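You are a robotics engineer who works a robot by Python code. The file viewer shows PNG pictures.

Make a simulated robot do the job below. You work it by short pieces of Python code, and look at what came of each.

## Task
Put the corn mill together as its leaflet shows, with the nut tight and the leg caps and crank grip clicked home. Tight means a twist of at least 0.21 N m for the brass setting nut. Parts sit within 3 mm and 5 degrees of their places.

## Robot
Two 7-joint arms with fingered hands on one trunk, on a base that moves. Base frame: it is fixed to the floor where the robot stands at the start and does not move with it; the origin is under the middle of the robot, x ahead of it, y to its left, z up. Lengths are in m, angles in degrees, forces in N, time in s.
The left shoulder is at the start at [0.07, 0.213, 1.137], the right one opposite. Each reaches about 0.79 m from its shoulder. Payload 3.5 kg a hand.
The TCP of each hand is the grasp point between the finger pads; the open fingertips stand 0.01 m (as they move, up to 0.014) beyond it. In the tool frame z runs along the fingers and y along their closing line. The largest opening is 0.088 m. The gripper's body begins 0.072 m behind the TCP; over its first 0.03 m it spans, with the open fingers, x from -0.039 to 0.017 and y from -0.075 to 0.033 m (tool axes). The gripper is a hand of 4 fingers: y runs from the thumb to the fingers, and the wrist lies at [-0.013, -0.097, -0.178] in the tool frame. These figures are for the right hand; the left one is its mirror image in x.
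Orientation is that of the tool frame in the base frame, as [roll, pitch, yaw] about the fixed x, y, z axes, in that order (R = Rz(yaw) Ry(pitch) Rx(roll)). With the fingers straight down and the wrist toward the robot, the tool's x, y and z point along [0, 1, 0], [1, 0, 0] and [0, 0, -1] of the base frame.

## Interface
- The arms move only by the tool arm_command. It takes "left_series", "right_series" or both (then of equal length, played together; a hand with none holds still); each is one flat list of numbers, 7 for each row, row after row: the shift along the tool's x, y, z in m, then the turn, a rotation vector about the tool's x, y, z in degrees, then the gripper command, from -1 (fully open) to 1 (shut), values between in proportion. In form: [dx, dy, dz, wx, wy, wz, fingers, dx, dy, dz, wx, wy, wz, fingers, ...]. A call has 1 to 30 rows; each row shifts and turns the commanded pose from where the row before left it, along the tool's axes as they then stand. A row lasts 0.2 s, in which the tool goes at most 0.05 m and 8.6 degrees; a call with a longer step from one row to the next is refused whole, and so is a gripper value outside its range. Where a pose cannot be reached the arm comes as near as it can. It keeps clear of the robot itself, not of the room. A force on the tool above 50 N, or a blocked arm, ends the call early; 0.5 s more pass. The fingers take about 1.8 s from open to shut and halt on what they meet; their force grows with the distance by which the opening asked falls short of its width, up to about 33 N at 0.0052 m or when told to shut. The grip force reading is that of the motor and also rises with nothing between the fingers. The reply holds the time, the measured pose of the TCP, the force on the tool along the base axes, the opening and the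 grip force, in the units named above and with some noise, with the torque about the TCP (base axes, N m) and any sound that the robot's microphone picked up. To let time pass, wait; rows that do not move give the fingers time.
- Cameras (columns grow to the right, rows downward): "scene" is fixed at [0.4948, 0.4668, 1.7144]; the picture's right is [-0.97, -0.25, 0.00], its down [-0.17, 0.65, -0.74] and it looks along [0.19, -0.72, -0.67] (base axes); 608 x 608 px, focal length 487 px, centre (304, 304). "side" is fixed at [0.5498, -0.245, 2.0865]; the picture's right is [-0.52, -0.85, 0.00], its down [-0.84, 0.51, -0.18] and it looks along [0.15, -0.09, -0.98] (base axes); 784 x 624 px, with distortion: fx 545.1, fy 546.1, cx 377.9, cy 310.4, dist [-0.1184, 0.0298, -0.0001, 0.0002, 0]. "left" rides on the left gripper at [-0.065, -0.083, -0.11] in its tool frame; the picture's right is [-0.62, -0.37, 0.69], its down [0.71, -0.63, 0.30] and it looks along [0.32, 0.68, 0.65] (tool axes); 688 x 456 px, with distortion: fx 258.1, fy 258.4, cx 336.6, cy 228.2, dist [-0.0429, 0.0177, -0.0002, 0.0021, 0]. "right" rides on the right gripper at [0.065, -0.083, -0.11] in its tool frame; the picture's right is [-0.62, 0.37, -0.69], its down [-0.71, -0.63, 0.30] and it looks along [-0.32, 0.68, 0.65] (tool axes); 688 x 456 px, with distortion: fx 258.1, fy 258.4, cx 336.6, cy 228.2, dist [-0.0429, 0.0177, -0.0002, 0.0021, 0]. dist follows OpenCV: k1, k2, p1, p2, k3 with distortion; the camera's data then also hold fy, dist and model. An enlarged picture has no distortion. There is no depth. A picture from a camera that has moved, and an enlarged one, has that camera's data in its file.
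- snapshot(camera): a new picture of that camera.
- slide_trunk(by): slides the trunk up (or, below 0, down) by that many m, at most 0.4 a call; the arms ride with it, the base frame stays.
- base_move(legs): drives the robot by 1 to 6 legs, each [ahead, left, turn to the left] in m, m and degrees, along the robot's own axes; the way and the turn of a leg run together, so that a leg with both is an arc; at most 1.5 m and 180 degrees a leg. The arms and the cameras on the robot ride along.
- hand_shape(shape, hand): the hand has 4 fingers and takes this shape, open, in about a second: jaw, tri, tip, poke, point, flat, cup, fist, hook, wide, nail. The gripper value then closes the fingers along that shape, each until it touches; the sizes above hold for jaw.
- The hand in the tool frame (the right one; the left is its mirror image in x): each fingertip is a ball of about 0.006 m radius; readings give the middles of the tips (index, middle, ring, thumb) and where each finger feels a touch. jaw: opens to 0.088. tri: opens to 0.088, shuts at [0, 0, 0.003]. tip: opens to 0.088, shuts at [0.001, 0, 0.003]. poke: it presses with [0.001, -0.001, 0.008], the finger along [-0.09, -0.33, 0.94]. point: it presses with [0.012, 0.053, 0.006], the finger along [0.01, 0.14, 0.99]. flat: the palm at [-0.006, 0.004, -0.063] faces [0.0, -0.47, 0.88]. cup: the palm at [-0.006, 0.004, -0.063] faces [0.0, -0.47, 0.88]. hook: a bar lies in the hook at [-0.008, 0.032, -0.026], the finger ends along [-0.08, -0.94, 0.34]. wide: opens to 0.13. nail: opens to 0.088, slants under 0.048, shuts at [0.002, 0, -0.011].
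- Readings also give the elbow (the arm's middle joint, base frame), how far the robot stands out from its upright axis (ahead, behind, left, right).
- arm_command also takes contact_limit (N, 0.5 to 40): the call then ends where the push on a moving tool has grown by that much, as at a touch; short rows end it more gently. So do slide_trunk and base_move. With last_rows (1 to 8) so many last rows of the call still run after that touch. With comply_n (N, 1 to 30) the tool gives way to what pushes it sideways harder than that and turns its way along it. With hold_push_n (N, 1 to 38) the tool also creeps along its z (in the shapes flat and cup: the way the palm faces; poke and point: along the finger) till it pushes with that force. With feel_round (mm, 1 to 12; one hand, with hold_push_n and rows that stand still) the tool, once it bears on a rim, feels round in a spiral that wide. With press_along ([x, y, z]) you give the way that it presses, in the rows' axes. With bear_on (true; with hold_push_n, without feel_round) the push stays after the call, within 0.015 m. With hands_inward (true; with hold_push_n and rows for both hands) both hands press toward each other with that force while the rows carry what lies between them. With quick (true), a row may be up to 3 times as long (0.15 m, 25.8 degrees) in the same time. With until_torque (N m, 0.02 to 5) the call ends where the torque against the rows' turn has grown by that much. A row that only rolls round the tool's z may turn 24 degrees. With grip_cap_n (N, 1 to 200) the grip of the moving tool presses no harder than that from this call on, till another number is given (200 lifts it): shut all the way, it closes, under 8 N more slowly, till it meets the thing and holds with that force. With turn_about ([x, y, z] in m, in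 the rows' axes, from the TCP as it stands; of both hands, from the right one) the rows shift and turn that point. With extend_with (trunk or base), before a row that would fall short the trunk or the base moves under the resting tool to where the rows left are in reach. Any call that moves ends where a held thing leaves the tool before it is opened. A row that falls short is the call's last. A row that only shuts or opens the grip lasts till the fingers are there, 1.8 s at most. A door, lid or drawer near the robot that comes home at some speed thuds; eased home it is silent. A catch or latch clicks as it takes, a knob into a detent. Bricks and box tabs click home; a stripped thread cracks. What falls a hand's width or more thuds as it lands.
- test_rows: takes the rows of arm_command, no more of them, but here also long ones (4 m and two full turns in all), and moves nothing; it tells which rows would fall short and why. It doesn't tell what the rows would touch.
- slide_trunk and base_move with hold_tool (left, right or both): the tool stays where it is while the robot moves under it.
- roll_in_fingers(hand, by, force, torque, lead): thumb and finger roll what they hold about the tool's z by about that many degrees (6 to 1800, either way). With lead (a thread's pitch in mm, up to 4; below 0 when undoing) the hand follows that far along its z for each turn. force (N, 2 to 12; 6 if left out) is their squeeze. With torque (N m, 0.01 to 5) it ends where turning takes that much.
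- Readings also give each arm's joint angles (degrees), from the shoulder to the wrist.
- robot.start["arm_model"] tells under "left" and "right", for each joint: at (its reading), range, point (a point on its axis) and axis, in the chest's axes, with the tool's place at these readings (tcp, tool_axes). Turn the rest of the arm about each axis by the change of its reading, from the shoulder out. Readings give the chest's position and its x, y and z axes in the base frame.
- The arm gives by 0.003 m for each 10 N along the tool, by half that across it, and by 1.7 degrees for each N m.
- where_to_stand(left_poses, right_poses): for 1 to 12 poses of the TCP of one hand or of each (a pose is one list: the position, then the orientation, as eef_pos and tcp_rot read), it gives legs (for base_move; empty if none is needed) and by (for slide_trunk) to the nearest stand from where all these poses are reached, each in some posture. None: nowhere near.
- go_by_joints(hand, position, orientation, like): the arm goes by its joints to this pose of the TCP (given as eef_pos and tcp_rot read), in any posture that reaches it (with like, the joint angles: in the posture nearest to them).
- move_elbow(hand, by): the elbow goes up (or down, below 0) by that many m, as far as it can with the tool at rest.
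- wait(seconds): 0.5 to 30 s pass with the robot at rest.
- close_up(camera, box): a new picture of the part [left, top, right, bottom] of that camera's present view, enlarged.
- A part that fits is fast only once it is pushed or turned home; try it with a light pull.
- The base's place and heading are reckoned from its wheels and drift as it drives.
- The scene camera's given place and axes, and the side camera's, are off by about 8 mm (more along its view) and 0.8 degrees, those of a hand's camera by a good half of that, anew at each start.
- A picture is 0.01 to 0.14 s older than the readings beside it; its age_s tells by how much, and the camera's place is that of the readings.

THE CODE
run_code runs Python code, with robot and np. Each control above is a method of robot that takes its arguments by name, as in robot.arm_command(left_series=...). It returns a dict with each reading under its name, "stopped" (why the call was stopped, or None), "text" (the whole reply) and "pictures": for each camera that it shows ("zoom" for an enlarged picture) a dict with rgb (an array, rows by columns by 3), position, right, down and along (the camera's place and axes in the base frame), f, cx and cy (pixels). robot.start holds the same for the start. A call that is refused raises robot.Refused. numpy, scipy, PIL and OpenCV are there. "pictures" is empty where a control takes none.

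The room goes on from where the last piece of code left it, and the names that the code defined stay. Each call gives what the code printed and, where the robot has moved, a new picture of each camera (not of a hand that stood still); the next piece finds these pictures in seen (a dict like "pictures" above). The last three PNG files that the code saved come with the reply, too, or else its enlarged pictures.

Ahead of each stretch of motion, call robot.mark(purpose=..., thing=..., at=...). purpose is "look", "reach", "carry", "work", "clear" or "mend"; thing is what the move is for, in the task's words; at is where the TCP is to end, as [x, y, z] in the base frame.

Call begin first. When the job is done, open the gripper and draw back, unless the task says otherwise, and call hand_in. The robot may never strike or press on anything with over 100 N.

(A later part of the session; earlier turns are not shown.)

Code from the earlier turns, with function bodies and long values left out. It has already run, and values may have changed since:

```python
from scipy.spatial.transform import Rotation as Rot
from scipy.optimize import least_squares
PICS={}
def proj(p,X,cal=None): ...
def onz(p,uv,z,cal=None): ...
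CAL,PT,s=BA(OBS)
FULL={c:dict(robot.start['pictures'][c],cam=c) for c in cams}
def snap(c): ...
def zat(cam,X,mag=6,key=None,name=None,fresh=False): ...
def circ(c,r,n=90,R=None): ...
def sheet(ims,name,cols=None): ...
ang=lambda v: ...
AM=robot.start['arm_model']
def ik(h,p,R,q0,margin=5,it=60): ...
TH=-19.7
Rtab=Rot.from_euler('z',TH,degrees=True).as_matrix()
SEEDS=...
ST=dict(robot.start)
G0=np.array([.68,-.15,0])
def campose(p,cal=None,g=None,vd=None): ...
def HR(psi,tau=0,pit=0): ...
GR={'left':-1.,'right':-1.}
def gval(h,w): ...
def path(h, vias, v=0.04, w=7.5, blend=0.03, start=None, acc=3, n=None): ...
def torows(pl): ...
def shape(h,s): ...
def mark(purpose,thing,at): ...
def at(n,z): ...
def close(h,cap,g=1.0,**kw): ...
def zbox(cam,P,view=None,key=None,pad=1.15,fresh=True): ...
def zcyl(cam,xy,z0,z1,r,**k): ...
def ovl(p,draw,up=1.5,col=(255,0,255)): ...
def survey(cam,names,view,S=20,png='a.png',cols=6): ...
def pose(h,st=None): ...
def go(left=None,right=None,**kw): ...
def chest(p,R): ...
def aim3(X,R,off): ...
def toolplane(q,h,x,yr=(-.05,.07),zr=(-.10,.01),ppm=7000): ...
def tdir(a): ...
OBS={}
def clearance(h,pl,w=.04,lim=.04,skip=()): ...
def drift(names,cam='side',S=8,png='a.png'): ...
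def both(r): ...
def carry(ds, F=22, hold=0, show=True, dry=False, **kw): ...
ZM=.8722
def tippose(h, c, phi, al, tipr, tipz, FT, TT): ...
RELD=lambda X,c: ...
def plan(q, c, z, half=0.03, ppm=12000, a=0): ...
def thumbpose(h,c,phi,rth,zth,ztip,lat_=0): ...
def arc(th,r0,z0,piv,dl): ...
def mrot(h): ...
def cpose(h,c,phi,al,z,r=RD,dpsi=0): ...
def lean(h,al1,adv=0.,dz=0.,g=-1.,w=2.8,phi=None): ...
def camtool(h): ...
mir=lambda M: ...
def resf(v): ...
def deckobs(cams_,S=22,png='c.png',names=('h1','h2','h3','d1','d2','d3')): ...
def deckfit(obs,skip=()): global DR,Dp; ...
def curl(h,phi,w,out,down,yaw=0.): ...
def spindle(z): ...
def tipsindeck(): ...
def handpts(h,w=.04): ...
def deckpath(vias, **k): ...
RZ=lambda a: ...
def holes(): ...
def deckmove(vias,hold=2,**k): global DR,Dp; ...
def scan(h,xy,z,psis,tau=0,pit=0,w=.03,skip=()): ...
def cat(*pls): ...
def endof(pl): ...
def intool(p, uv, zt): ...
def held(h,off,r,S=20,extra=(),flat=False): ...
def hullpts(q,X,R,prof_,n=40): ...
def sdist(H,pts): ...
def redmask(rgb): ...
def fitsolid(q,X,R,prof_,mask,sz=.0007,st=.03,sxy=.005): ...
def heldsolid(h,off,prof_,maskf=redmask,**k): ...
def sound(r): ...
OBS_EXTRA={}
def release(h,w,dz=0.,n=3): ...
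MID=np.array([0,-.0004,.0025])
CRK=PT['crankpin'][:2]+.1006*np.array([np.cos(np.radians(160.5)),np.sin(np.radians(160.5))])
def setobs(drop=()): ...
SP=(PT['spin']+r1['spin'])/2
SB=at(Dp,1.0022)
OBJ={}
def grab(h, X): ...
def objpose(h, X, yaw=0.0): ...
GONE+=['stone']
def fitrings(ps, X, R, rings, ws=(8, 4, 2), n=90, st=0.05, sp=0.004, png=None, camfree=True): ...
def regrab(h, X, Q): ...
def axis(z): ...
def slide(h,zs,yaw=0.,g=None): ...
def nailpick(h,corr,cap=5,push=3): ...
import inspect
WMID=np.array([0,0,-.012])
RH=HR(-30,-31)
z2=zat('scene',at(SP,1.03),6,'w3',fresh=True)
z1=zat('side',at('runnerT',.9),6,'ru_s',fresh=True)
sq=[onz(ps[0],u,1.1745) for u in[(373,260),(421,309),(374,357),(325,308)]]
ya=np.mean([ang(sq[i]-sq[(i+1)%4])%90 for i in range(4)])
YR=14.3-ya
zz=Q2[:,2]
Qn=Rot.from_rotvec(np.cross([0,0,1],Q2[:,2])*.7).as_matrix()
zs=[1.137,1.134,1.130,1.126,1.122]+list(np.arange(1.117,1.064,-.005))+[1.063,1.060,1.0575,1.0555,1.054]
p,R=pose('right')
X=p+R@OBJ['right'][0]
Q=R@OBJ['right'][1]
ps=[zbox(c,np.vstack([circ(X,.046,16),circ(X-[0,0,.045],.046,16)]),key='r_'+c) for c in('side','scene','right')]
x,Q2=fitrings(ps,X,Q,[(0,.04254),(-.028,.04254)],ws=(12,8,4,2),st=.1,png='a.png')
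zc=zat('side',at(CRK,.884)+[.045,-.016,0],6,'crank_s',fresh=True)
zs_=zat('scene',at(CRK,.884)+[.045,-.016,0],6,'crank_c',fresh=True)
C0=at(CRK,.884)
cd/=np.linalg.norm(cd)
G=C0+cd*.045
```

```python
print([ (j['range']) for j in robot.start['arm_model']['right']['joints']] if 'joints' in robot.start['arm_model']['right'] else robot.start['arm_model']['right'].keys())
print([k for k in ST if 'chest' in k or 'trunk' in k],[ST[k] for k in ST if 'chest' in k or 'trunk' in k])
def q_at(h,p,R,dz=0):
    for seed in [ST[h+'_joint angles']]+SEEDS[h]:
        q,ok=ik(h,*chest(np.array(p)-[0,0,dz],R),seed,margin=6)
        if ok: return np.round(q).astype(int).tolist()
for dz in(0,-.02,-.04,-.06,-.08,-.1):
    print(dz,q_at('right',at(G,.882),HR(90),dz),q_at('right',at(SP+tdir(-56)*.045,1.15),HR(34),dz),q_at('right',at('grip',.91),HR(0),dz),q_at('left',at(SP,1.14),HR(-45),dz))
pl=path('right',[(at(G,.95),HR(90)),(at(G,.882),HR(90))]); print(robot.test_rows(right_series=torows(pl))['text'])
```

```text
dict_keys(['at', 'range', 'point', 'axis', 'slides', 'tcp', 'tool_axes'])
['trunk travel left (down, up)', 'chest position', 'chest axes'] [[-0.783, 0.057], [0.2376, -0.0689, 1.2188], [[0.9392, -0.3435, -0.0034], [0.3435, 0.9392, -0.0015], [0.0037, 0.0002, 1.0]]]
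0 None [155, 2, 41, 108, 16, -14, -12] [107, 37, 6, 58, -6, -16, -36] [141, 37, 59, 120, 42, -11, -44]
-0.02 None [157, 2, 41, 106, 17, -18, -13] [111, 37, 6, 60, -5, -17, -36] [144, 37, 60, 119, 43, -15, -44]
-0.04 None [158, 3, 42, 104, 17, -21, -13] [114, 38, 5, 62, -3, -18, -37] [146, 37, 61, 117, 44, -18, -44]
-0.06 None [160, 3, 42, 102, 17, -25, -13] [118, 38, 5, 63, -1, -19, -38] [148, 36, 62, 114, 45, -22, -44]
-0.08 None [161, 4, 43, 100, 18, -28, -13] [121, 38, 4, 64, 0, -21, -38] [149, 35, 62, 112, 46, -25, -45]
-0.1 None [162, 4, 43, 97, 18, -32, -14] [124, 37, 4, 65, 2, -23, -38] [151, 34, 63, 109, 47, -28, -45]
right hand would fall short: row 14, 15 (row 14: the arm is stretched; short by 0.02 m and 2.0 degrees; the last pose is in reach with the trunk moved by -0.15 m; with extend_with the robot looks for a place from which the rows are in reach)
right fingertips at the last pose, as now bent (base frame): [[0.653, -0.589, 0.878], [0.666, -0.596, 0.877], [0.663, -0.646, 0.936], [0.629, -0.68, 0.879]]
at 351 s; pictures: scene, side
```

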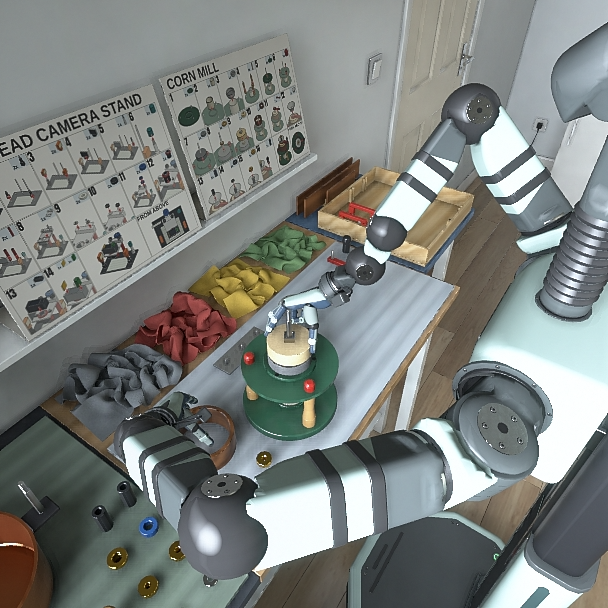

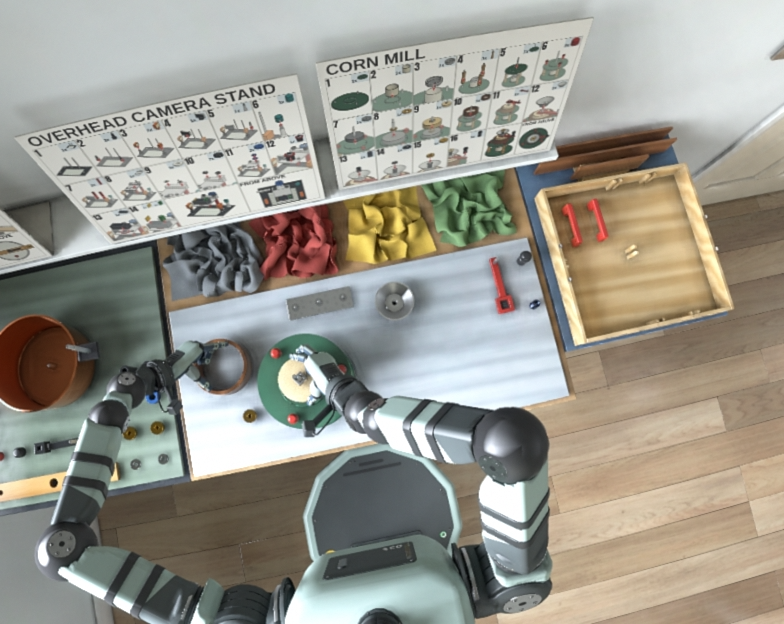

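```python
RC=HR(90,-17,0); DG=.047; G=C0+cd*DG
hovC=aim3(at(G,.912),RC,MID)
p,R=pose('right'); rs=-R[:,0].copy(); rs[2]=0; rs/=np.linalg.norm(rs)
rel=release('right',.088,-0.0003,3); g0=GR['right']; GR['right']=-1.
pl=path('right',[(p+rs*.022+[0,0,.026],R),(p+rs*.09+[0,0,.04],R),(at(G,.99)+[0,.06,0],HR(75,-10,0),gval('right',.04)),(hovC,RC)],v=.04,w=8,blend=.06,start=endof(rel)); GR['right']=g0
PR=cat(rel,pl); print(len(PR[0]),clearance('right',PR,w=.088))
fin=path('right',[(aim3(at(G,ZM+.009),RC,MID),RC)],start=endof(PR))
print(robot.test_rows(right_series=torows(cat(PR,fin)))['text'],q_at('right',aim3(at(G,ZM+.009),RC,MID),RC),AM['right']['range'])
print(clearance('right',fin,w=.04,skip=('crank',)))
```

```text
20 {'topA': (0.038, 3, 0), 'spin': (0.02, 3, 3), 'deck': (0.04, 3, 4), 'boss': (0.034, 3, 4), 'stack': (0.0, 0, 8), 'grip': (0.026, 20, 8), 'crank': (0.037, 20, 0)}
every row is in reach
right fingertips at the last pose, as now bent (base frame): [[0.656, -0.59, 0.878], [0.668, -0.596, 0.881], [0.648, -0.64, 0.941], [0.631, -0.68, 0.881]] [84, 41, 26, 31, -37, -64, -104] [[-66.0, 170.0], [-23.0, 147.0], [-147.0, 147.0], [2.0, 144.0], [-84.0, 84.0], [-115.0, 115.0], [-172.0, 172.0]]
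{'grip': (0.037, 0, 8), 'crankpin': (0.035, 3, 12)}
at 351 s; pictures: scene, side
```

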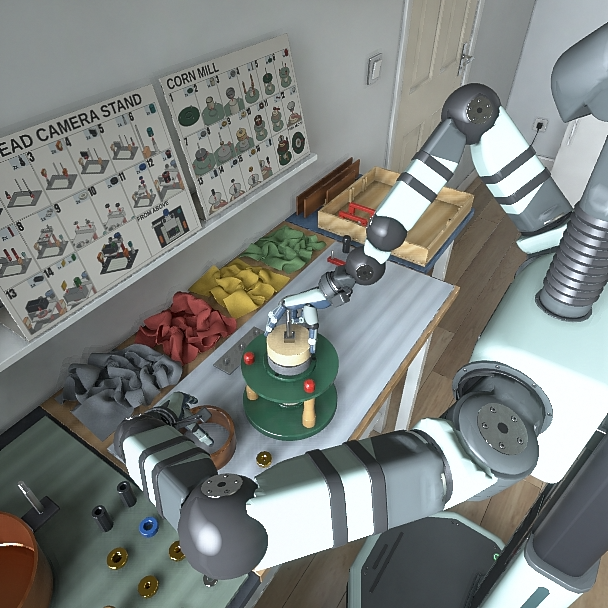

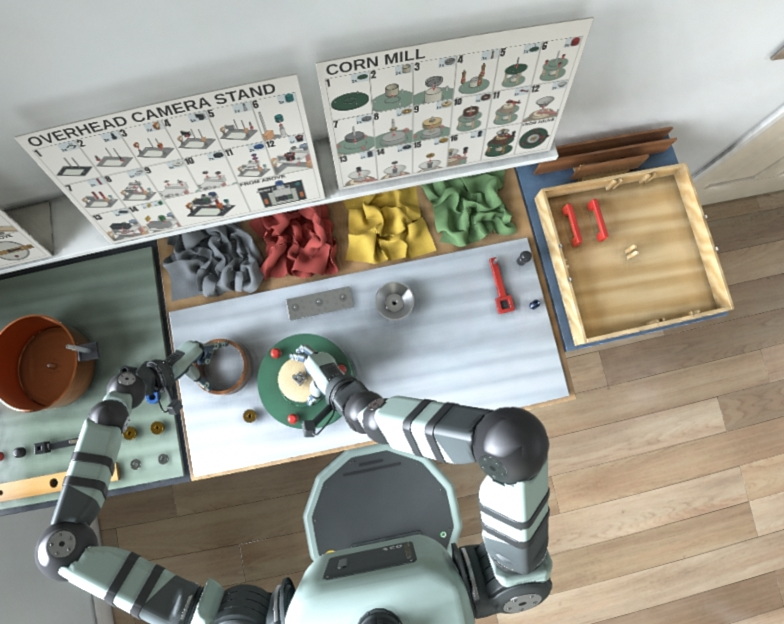

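```python
mark('clear','runner stone',hovC)
r=go(right=PR)
mark('reach','hoop',aim3(at('hoopO',.912),RH,WMID))
shape('left','wide')
o=survey('left',['hoopO','nut','kwashO'],'hp1',png=None)
for n in o: print(n,(onz(PICS[o[n][0]],o[n][1],PT[n][2])-PT[n])*1000)
res=drift(['hoopO','nut'],png=None)
z1=zat('side',PT['hoopO'],6,'hp_s',fresh=True); z2=zat('side',at(SP,1.06),6,'ru_s'); z3=zat('scene',at(SP,1.06),6,'ru_c',fresh=True)
sheet([plan(z1,PT['hoopO'],.9223,.09,3600,-30),plan(z2,SP,1.068,.045,7200,-TH+14.3),z3['rgb']],'a.png',3)
```

```text
t 358.3 stopped: None {"right joints allow a turn about the tool's z of": [220.0, -30.0]}
  right [ 0.646  -0.6355  0.9122] psi,tau,pit [ 90.06 -16.8   -0.19] F [0.3, 0.2, 0.4] T [0.02, 0.03, -0.01] w 0.0401 gf 0.0 q [95, 42, 19, 43, -33, -61, -106]
   sensed-cmd mm [ 0.9 -0.6 -2.6] deg [0.27 0.17 0.05] est [ 0.6464 -0.6358  0.913 ]
left wide 0.1227 [[-0.0043, 0.0707, -0.0104], [0.0098, 0.0684, -0.0106], [0.0227, 0.0673, -0.0108], [0.0023, -0.0696, -0.0117]] None
Traceback (most recent call last):
  File "code184", line 6, in <module>
    o=survey('left',['hoopO','nut','kwashO'],'hp1',png=None)
  File "code39", line 23, in survey
    q=proj(Fp,circ(PT[n],CIR[n],24)); ext=np.ptp(q,axis=0); c=q.mean(0)
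                         ~~~^^^
KeyError: 'nut'
at 359 s; pictures: scene, right, left, side, 1630_zoom.png
```

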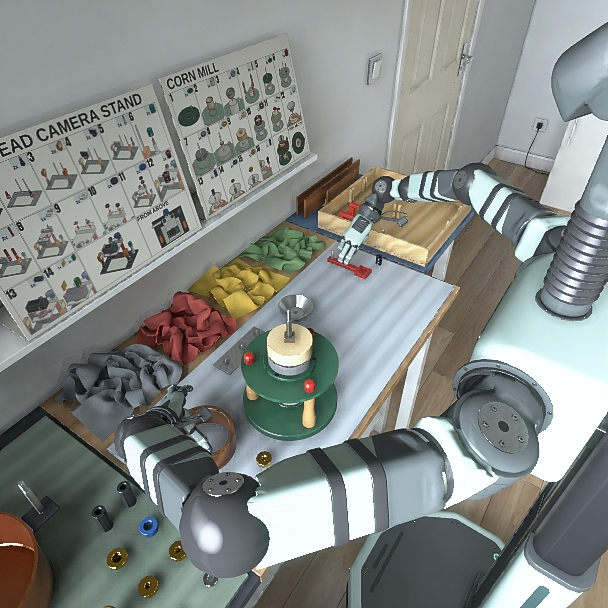

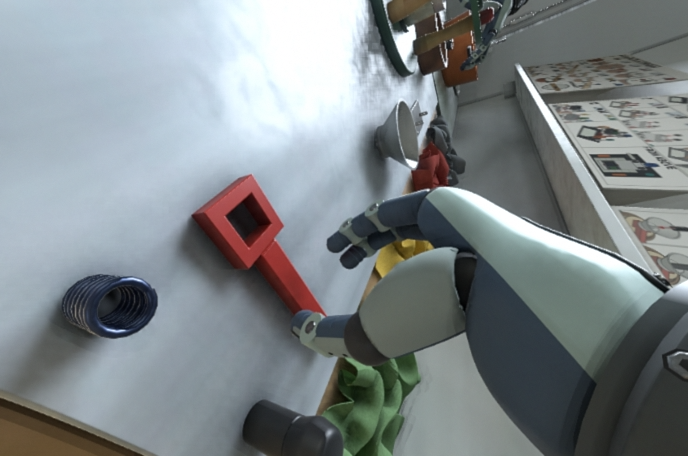

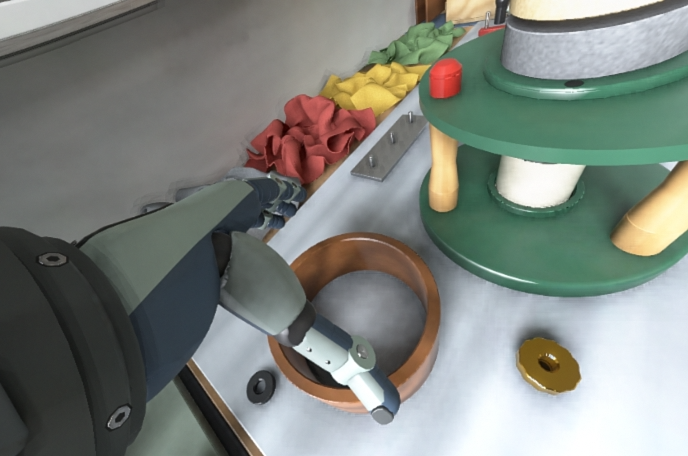

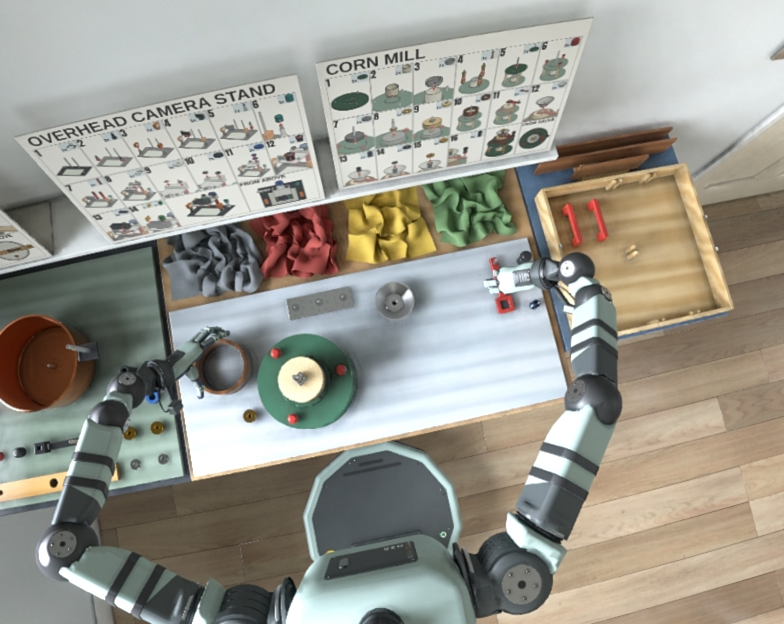

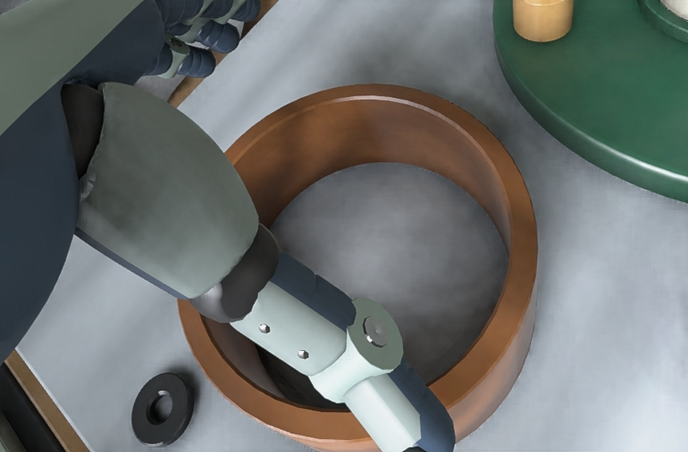

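```python
o=survey('left',['hoopO','kwashO'],'hp1',png=None)
for n in o: print(n,(onz(PICS[o[n][0]],o[n][1],PT[n][2])-PT[n])*1000)
res=drift(['hoopO'],png=None)
z1=zat('side',PT['hoopO'],6,'hp_s',fresh=True); z2=zat('side',at(SP,1.06),6,'ru_s'); z3=zat('scene',at(SP,1.06),6,'ru_c',fresh=True)
sheet([plan(z1,PT['hoopO'],.9223,.09,3600,-30),plan(z2,SP,1.068,.045,7200,-TH+14.3),z3['rgb']],'a.png',3)
print(ST['left_fingertips'],ST['left_width'])
```

```text
hoopO [0.8664 0.8744 0.    ]
kwashO [1.1195 0.6857 0.    ]
hoopO not in view

[[-0.0043, 0.0707, -0.0104], [0.0098, 0.0684, -0.0106], [0.0227, 0.0673, -0.0108], [0.0023, -0.0696, -0.0117]] 0.1227
at 359 s; pictures: a.png
```

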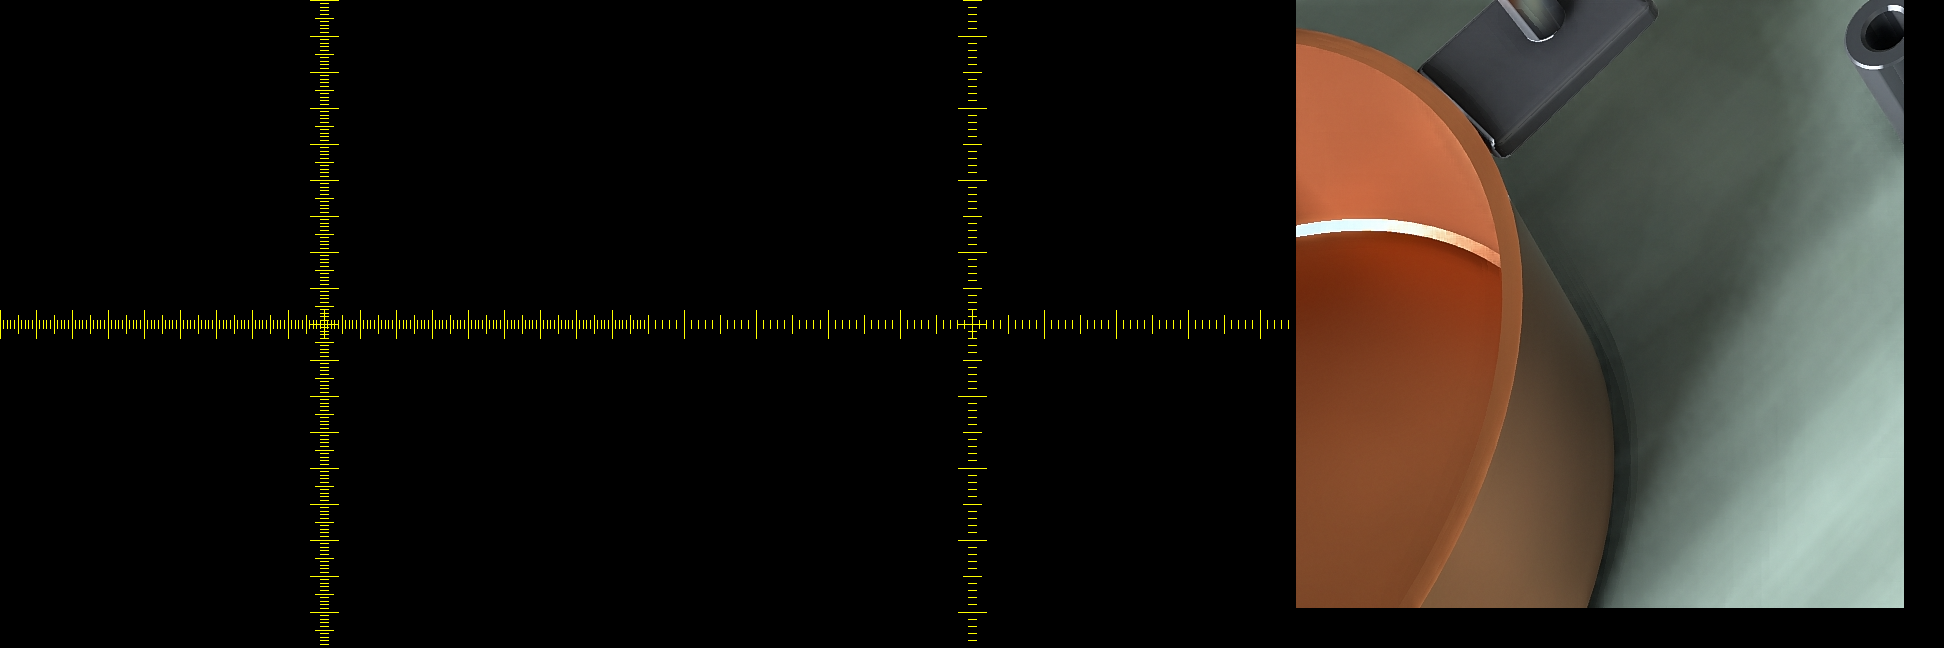

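```python
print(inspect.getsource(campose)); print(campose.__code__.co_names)
import types
used=set()
for k,v in list(globals().items()):
    if isinstance(v,types.FunctionType) and v.__code__.co_filename.startswith('code'):
        def names(c):
            s=set(c.co_names)
            for x in c.co_consts:
                if isinstance(x,types.CodeType): s|=names(x)
            return s
        for n in names(v.__code__):
            if n in globals() and not isinstance(globals()[n],(types.FunctionType,types.ModuleType,type)): used.add(n)
print(sorted(used))
```

```text
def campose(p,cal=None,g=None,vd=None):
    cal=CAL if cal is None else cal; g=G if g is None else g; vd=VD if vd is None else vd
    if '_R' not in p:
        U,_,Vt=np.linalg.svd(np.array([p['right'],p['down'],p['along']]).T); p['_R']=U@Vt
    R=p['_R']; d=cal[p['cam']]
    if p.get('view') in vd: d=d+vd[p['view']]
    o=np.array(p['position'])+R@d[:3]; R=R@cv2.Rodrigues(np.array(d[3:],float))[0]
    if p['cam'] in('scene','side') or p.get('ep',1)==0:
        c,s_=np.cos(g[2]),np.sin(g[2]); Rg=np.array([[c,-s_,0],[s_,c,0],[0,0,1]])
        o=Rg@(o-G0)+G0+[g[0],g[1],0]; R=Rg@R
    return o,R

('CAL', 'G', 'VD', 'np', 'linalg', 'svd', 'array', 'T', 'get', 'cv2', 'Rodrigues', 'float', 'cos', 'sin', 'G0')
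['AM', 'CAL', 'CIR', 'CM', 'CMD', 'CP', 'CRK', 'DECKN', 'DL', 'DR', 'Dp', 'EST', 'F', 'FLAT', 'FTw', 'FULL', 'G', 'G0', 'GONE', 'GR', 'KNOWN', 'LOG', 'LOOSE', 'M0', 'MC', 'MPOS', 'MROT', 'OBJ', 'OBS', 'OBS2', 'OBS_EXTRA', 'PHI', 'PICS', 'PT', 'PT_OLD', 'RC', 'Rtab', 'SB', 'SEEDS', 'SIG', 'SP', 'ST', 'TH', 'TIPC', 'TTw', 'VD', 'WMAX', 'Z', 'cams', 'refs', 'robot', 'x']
at 359 s; pictures: none, as the robot has not moved
```

```python
print(G0)
for k,v in list(globals().items()):
    if isinstance(v,types.FunctionType) and v.__code__.co_filename.startswith('code'):
        s=names(v.__code__)&{'RC','x','G','F','Z'}
        if s: print(k,s,end='; ')
print()
for k,v in list(globals().items()):
    if isinstance(v,np.ndarray) and v.shape==(3,) and np.abs(v).max()<.03: print(k,repr(v.tolist()))
print({k:v for k,v in PICS['crank_s'].items() if k not in('rgb','_R')})
```

```text
[ 0.68 -0.15  0.  ]
campose {'G'}; BA {'x'}; fitcirc {'x'}; ff {'Z', 'F'}; show {'Z', 'F'}; fitview {'x'}; fitdeck {'x'}; carry {'RC'}; deckfit {'x'}; fitsolid {'x'}; fitrings {'x'}; 
HELD [0.0018515235703459667, 0.0014636733649480383, -0.01170592367204323]
TIPC [0.0, 0.026, 0.0036]
dm [0.00055, 0.00145, 0.0]
dC [-0.0008381620530231665, 0.0010855619649138399, 0.0]
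dA [-0.0022234831192494615, 0.0010646315280237989, 0.0]
dd [-0.0008381620530231665, 0.0010855619649138399, 0.0]
OFFS [0.002947696079202425, 0.021801630393726398, 0.0]
MID [0.0, -0.0004, 0.0025]
dB [0.00225016832697898, 0.00047889748714069453, 0.0]
OFFU [-0.0014197107815650755, -0.021954143601987934, 0.0]
lp [-0.004891877328651258, 0.00011903135010557609, -0.004673337041387449]
MIDN [-0.0015, 0.0, -0.011]
WMID [0.0, 0.0, -0.012]
{'position': array([ 0.5498, -0.245 ,  2.0865]), 'right': array([-0.5226, -0.8526,  0.    ]), 'down': array([-0.839 ,  0.5143, -0.1778]), 'along': array([ 0.1516, -0.0929, -0.9841]), 'f': 3195.6, 'cx': -333.5, 'cy': 471.5, 'age_s': 0.053, 'cam': 'side', 'box': [np.float64(434.73572746725193), np.float64(232.10271198509895), np.float64(565.4023941339186), np.float64(336.10271198509895)]}
at 359 s; pictures: none, as the robot has not moved
```

```python
GC=G.copy()   # grip point on the crank
obs_=[('crank_s',at(CRK,.884)+[.045,-.016,0]),('crank_c',at(CRK,.884)+[.045,-.016,0]),('hoop_s',PT['hoopO']),('w3',at(SP,1.03)),('w2_side',at(SP,1.03)),('dr_hopperI',PT['hopperI'])]
def resG(g):
    global G
    G=g; out=[]
    for k,X_ in obs_:
        b=PICS[k]['box']; out+=list(proj(FULL[PICS[k]['cam']],X_)-[(b[0]+b[2])/2,(b[1]+b[3])/2])
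    return out
s_=least_squares(resG,np.zeros(3),x_scale=1e-3); G=s_.x.copy(); print(repr(G.tolist()),np.round(s_.fun,4))
BACKUP=dict(G=G.copy(),G0=G0.copy(),CAL={k:np.array(v) for k,v in CAL.items()},SP=SP.copy(),SB=SB.copy())
res=drift(['hoopO'],png=None)
z1=zat('side',PT['hoopO'],6,'hp_s',fresh=True); z2=zat('side',at(SP,1.06),6,'ru_s'); z3=zat('scene',at(SP,1.06),6,'ru_c',fresh=True)
sheet([plan(z1,PT['hoopO'],.9223,.09,3600,-30),plan(z2,SP,1.068,.045,7200,-TH+14.3),z3['rgb']],'a.png',3)
```

```text
[0.0026172435214660353, -0.0028140705571519497, -0.0032757563314144565] [ 0.  0. -0.  0.  0.  0. -0.  0.  0.  0.  0.  0.]
hoopO [-0.4  0.2];
at 359 s; pictures: a.png
```

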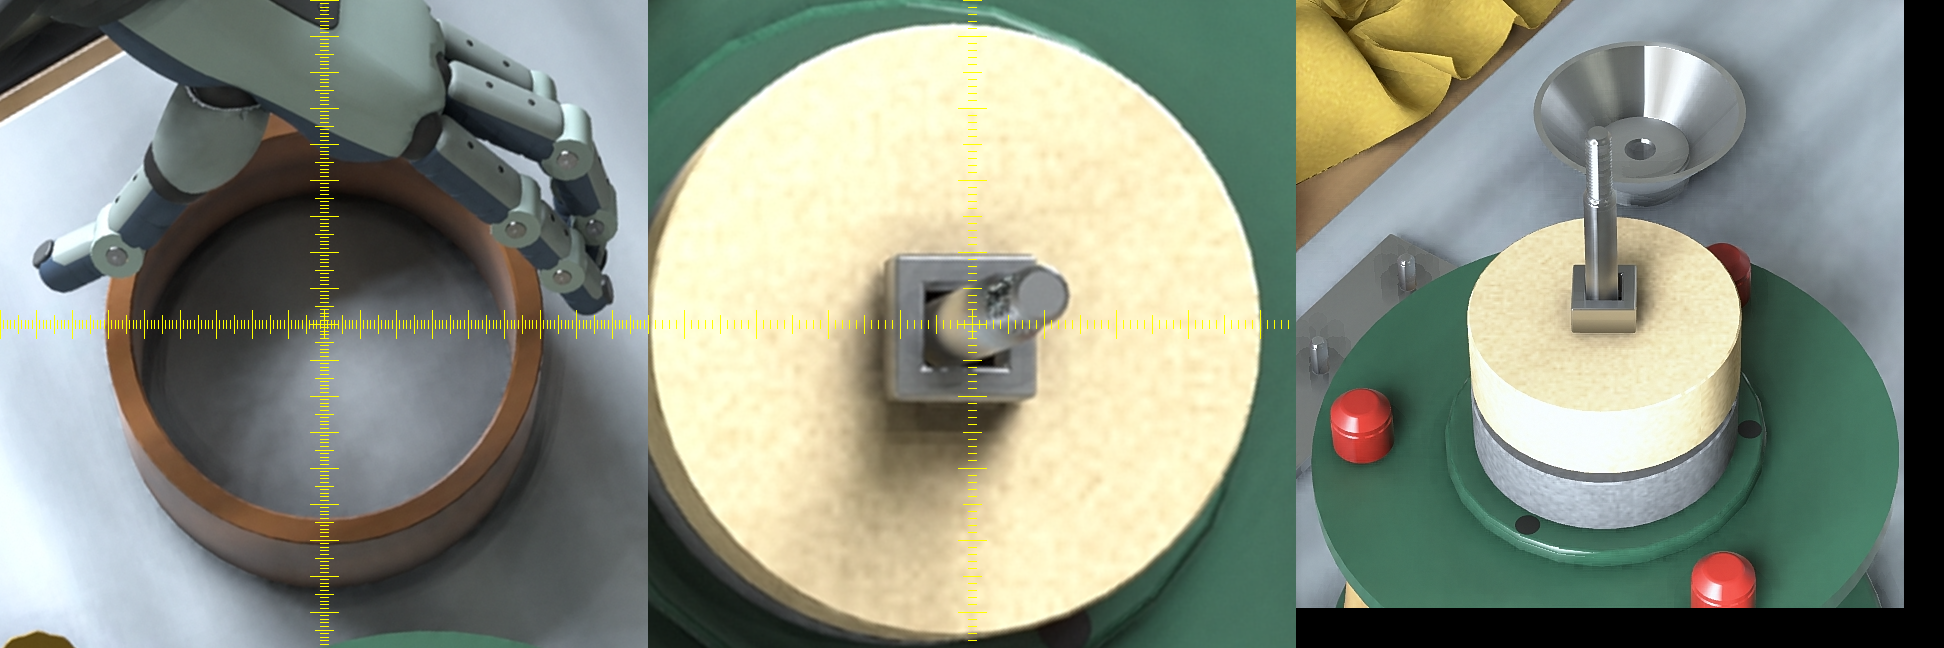

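```python
p,R=pose('left'); z1=zat('side',p+R@[0,0,-.03],6,'hp_s2'); z4=zat('scene',p+R@[0,0,-.03],6,'hp_c2',fresh=True)
ql=snap('left')
sheet([toolplane(z1,'left',.002,(-.09,.09),(-.08,.01),6000),toolplane(ql,'left',.002,(-.09,.09),(-.08,.01),6000),toolplane(z4,'left',.002,(-.09,.09),(-.08,.01),6000)],'a.png',3)
```

```text
at 359 s; pictures: a.png
```

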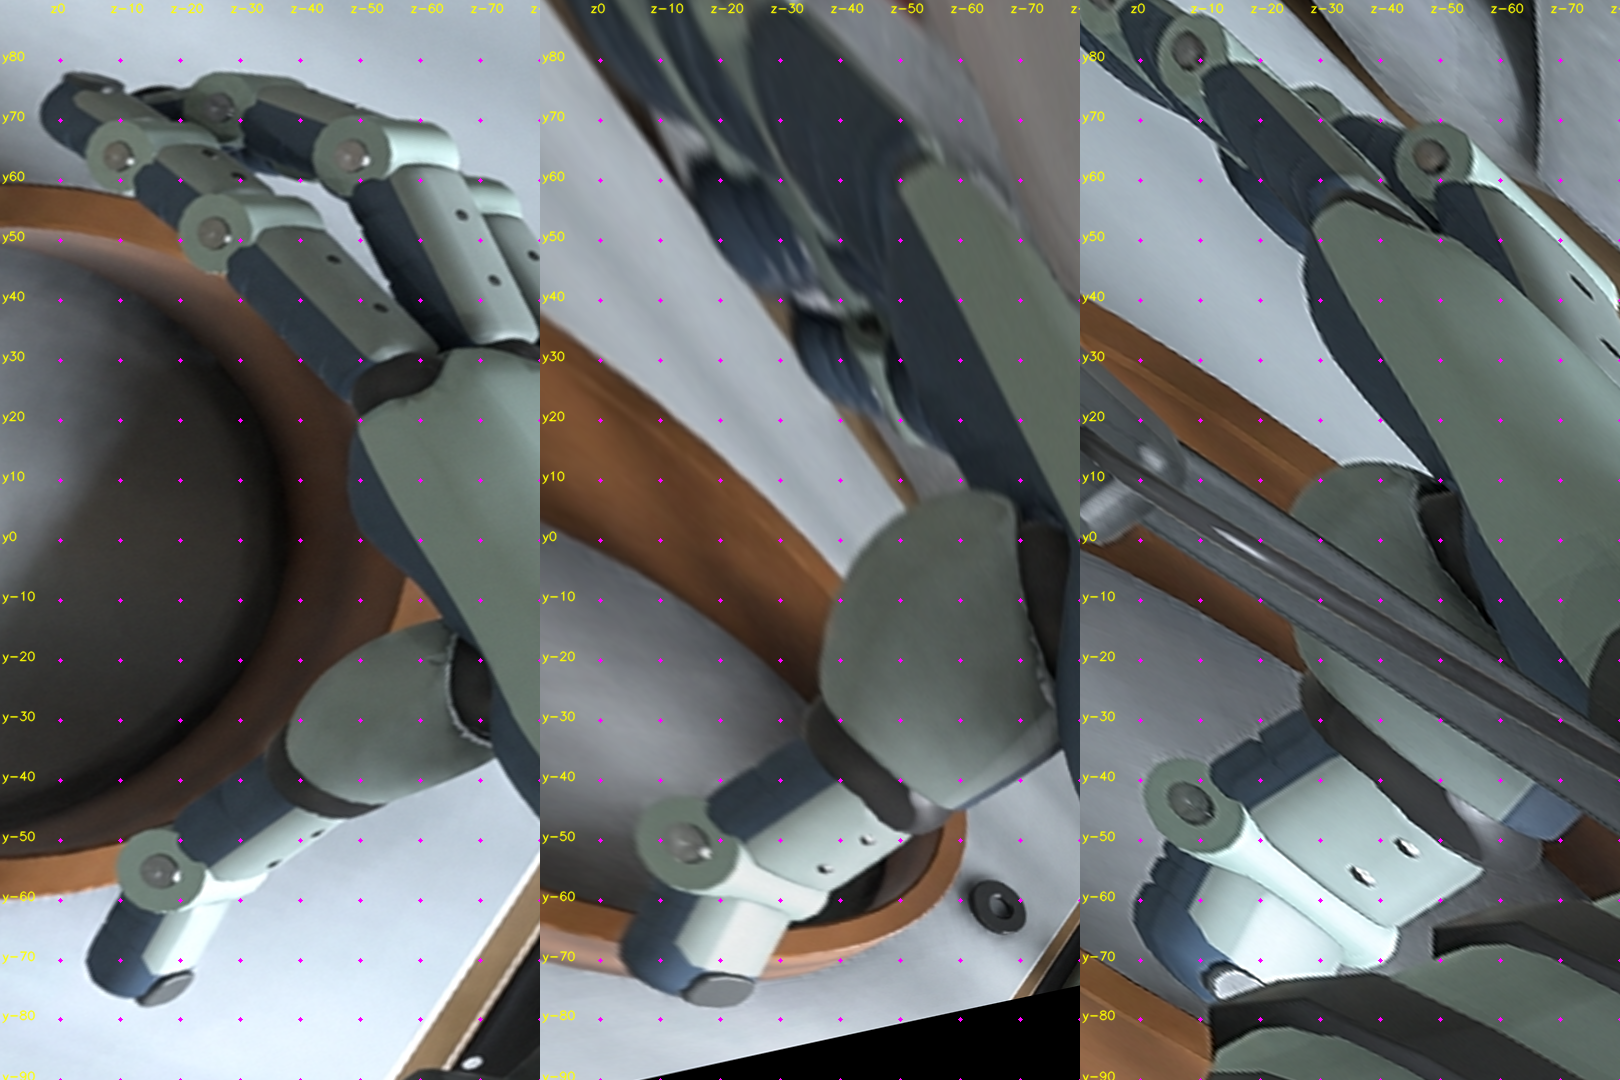

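```python
OBS_EXTRA['sq']=(SP[:2],.014,1.068); setobs(); OBS.pop('runner',None)
for psi in(-105,-90,-75,-60,-45,-30):
    a=at('hoopO',.917)-.057*tdir(psi); b=at(SP,1.065)-.057*tdir(psi); c=at(SP,1.19)-.057*tdir(psi)
    print(psi,q_at('left',a,HR(psi)),q_at('left',b,HR(psi)),q_at('left',c,HR(psi)))
p,R=pose('right'); z5=zat('side',p+R@[0,0,-.03],6,'rh_s',fresh=True); z6=zat('scene',p+R@[0,0,-.03],6,'rh_c',fresh=True); qr=snap('right')
print(ST['right_fingertips'])
sheet([toolplane(z5,'right',.008,(-.06,.06),(-.085,.015),6000),toolplane(qr,'right',.008,(-.06,.06),(-.085,.015),6000),toolplane(z6,'right',.008,(-.06,.06),(-.085,.015),6000)],'a.png',3)
print([k for k in PICS if PICS[k]['cam'] in('left','right')][-60:])
```

```text
-105 [103, 33, 22, 54, -2, -72, -125] [131, 34, 40, 97, 22, -52, -111] [142, 32, 45, 90, 29, -68, -108]
-90 [109, 42, 24, 68, 6, -58, -121] [133, 42, 44, 108, 26, -38, -100] [145, 40, 50, 100, 34, -54, -95]
-75 [114, 50, 28, 82, 13, -42, -115] [135, 48, 47, 118, 30, -24, -86] [148, 46, 53, 110, 38, -42, -80]
-60 [117, 59, 31, 93, 18, -26, -106] [136, 50, 49, 127, 34, -10, -70] [150, 48, 57, 119, 43, -30, -63]
-45 [119, 65, 33, 104, 21, -10, -95] [137, 48, 52, 135, 40, 2, -49] [153, 47, 60, 126, 48, -21, -45]
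-30 [119, 67, 36, 113, 24, 7, -82] None [155, 41, 64, 130, 54, -15, -24]
[[0.0072, 0.0263, 0.0036], [-0.0068, 0.026, 0.0025], [-0.0212, -0.0065, -0.046], [-0.0002, -0.0263, 0.002]]
['r_rim2_d1', 'r_rim2_d3', 'dk1left_h1', 'dk1left_h2', 'dk1left_h3', 'dk1left_d1', 'dk1left_d2', 'dk1left_d3', 'dk1right_h1', 'dk1right_h2', 'dk1right_h3', 'dk1right_d1', 'dk1right_d2', 'dk1right_d3', 'l_rim3_h1', 'l_rim3_h2', 'l_rim3_h3', 'l_rim3_d1', 'l_rim3_d2', 'dk2left_h1', 'dk2left_h2', 'dk2left_h3', 'dk2left_d1', 'dk2left_d2', 'dk2left_d3', 'dk2right_h1', 'dk2right_h2', 'dk2right_d1', 'dk2right_d2', 'dk2right_d3', 'l_cap1_cap1', 'l_cap1_stoneT', 'r_cap2_cap2', 'r_cap2_topC', 'l_cap1b_cap1', 'r_cap2b_cap2', 'topAleft', 'topAright', 'topCright', 'topCleft', 'r_cap3_cap3', 'l_st_stoneT', 'r_cap3b_cap3', 'l_st2_stoneT', 'topBright', 'topBleft', 'l_st3_stoneT', 'l_st4_stoneT', 'st_left', 'l_bw_bwashO', 'l_bw2_bwashO', 'l_bw3_bwashO', 'w_left', 'w2_left', 'ru1_runnerT', 'ru2_runnerT', 'ru3_runnerT', 'r_right', 'hp1_hoopO', 'hp1_kwashO']
at 359 s; pictures: a.png
```

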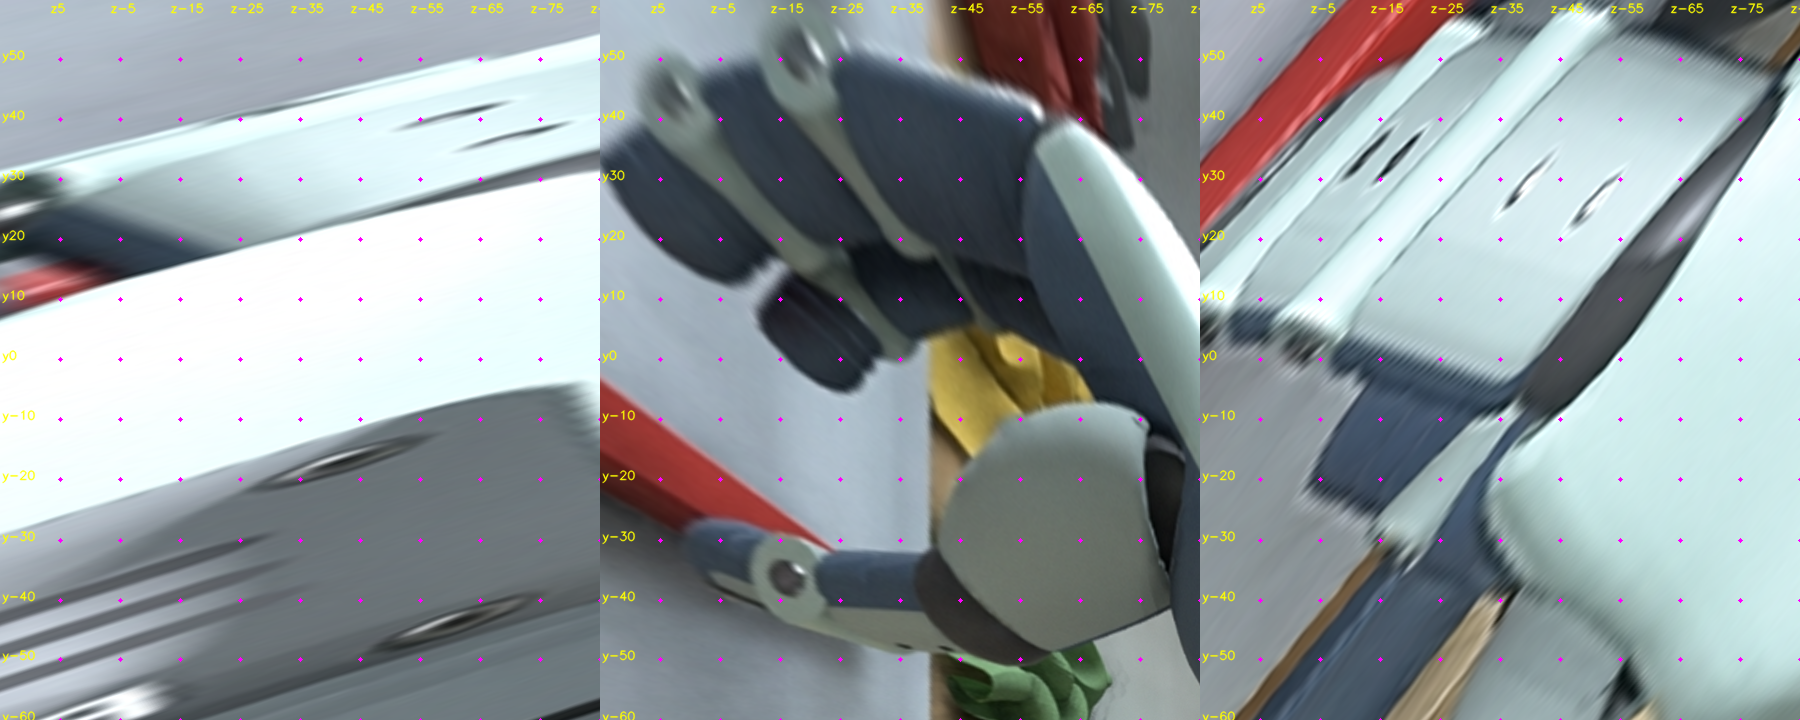

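```python
PT['hoopO']=np.array([.8124,-.0018,.9223]); PSH=-70; RH2=HR(PSH,0,-12)
WALL=at('hoopO',.9223-.007)-.0571*tdir(PSH)     # middle of the wall, 7 mm under the rim
MIDL=np.array([0,0,.003])
finH=aim3(WALL,RH2,MIDL)
mark('reach','hoop',finH)
shape('left','tri')
pl=path('left',[(finH+[0,0,.04],RH2,gval('left',.03)),(finH+[0,0,.018],RH2)],v=.03,w=8,blend=.015)
print(len(pl[0]),clearance('left',pl,w=.03,skip=()))
r=go(left=pl)
o=survey('left',['hoopO'],'hp2',png=None); q=PICS[o['hoopO'][0]]
print((onz(q,o['hoopO'][1],.9223)-PT['hoopO'])*1000, ST['left_fingertips'])
z1=zat('side',PT['hoopO'],6,'hp_s',fresh=True)
sheet([plan(z1,WALL,.93,.06,5000,PSH),ovl(q,[circ(PT['hoopO'],.0606)],1)],'a.png',2)
```

```text
left tri 0.0816 [[-0.0074, 0.0501, 0.0021], [0.008, 0.0509, 0.0029], [0.0212, -0.0047, -0.0439], [-0.0008, -0.0514, 0.0008]] None
9 {'hoop': (0.008, 9, 0)}
t 362.9 stopped: None {"left joints allow a turn about the tool's z of": [140.0, -310.0]}
  left [0.812  0.0563 0.9359] psi,tau,pit [-70.27   0.31 -12.4 ] F [-0.8, 0.1, -0.3] T [-0.02, -0.03, 0.02] w 0.0302 gf 0.1 q [114, 61, 31, 85, 7, -44, -113]
   sensed-cmd mm [ 0.6  0.4 -0.6] deg [-0.33 -0.26 -0.14] est [0.8123 0.0561 0.9361]
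[1.6036 0.4084 0.    ] [[-0.0069, 0.0193, 0.0027], [0.0076, 0.02, 0.0035], [0.0212, -0.0055, -0.047], [0.0003, -0.0218, 0.0019]]
at 363 s; pictures: scene, left, side, a.png
```

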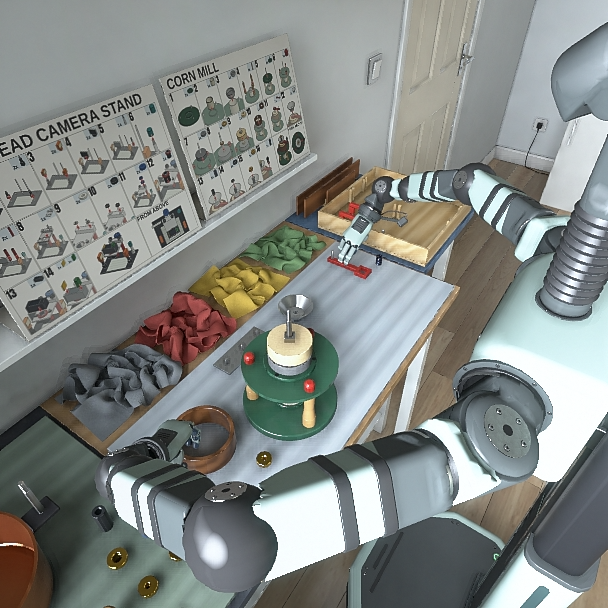

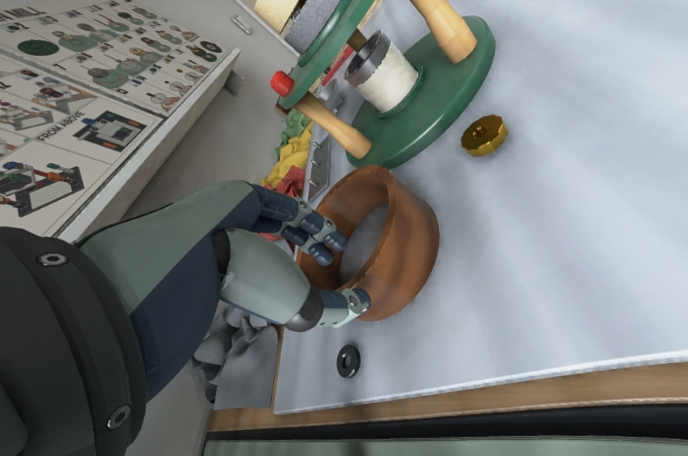

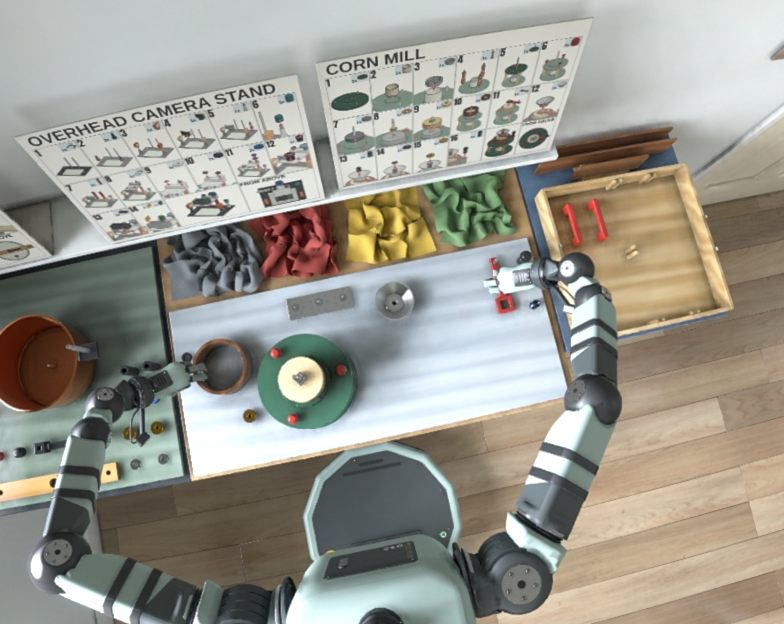

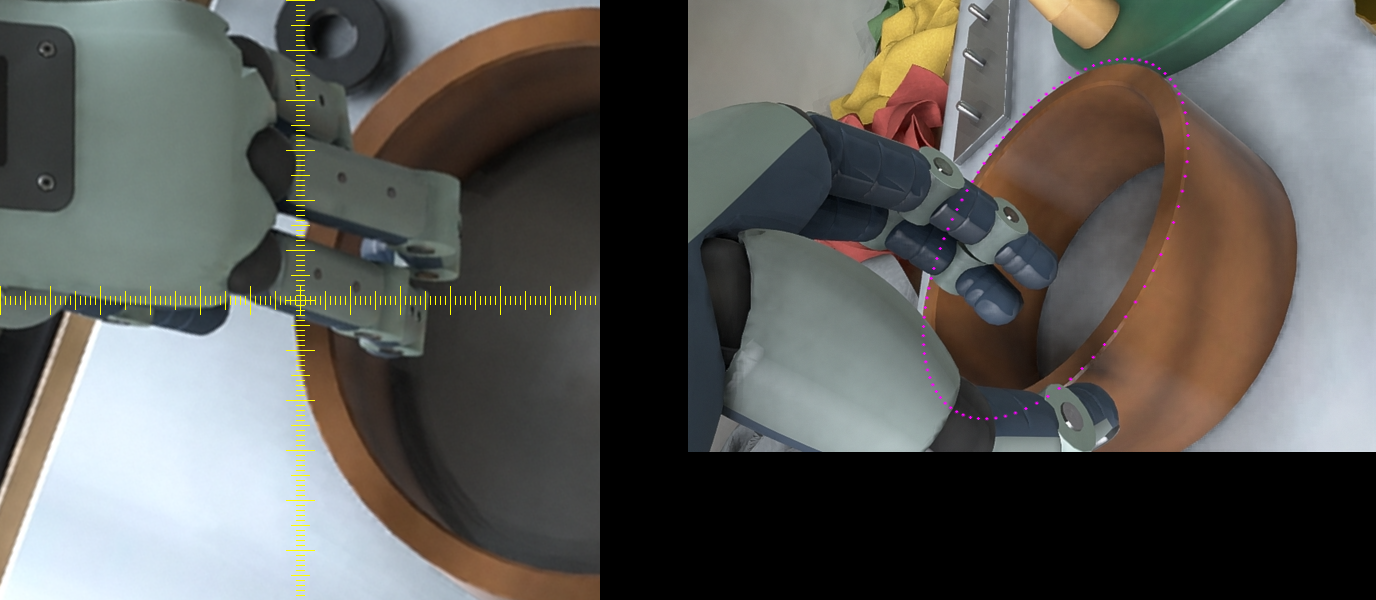

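```python
RH2=HR(PSH,-8,-12); finH=aim3(WALL+[.0003,0,-.0005],RH2,[0,-.0005,.003])
r=go(left=path('left',[(finH,RH2,gval('left',.024))],v=.007,w=3),contact_limit=4)
r=close('left',25)
ps=[zcyl(c,PT['hoopO'],.87,.935,.066,key='h_'+c) for c in('side','scene','left')]
x,Q2=fitrings(ps,PT['hoopO'],np.eye(3),[(0,.0606),(0,.0535),(-.05,.0606)],ws=(10,6,3,2),st=.1,png='a.png'); print(x,(x-PT['hoopO'])*1000,np.degrees(Q2[:2,2]))
```

```text
t 364.4 stopped: None {"left joints allow a turn about the tool's z of": [150.0, -200.0]}
  left [0.8139 0.0554 0.9184] psi,tau,pit [-68.55  -7.87 -11.99] F [0.5, -0.4, -0.5] T [0.04, -0.01, 0.0] w 0.0248 gf 0.0 q [106, 57, 34, 76, 5, -53, -107]
   sensed-cmd mm [ 1.2  0.  -0.1] deg [-0.03 -0.23 -0.14] est [0.8132 0.0554 0.9178]
t 366.3 stopped: None {'left_mean force': [-0.07, -0.11, 0.18], 'left_touch': [[-0.0056, 0.0039, 0.0019], [0.0092, 0.0046, 0.0021], None, [0.001, -0.0043, 0.0019]], "left joints allow a turn about the tool's z of": [150.0, -200.0]}
  left [0.8137 0.0558 0.9182] psi,tau,pit [-68.58  -7.77 -11.99] F [-0.1, -0.5, -0.9] T [0.0, 0.02, 0.03] w 0.0043 gf 25.4 q [106, 57, 34, 76, 5, -53, -107]
   tips [[-0.005, 0.0076, 0.0031], [0.0083, 0.007, 0.0033], [0.0207, -0.0057, -0.051], [0.0001, -0.0068, 0.0012]]
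[ 0.8155 -0.0009  0.9228] [3.1078 0.8575 0.4964] [-0.0426 -0.4202]
at 366 s; pictures: scene, left, side, a.png
```

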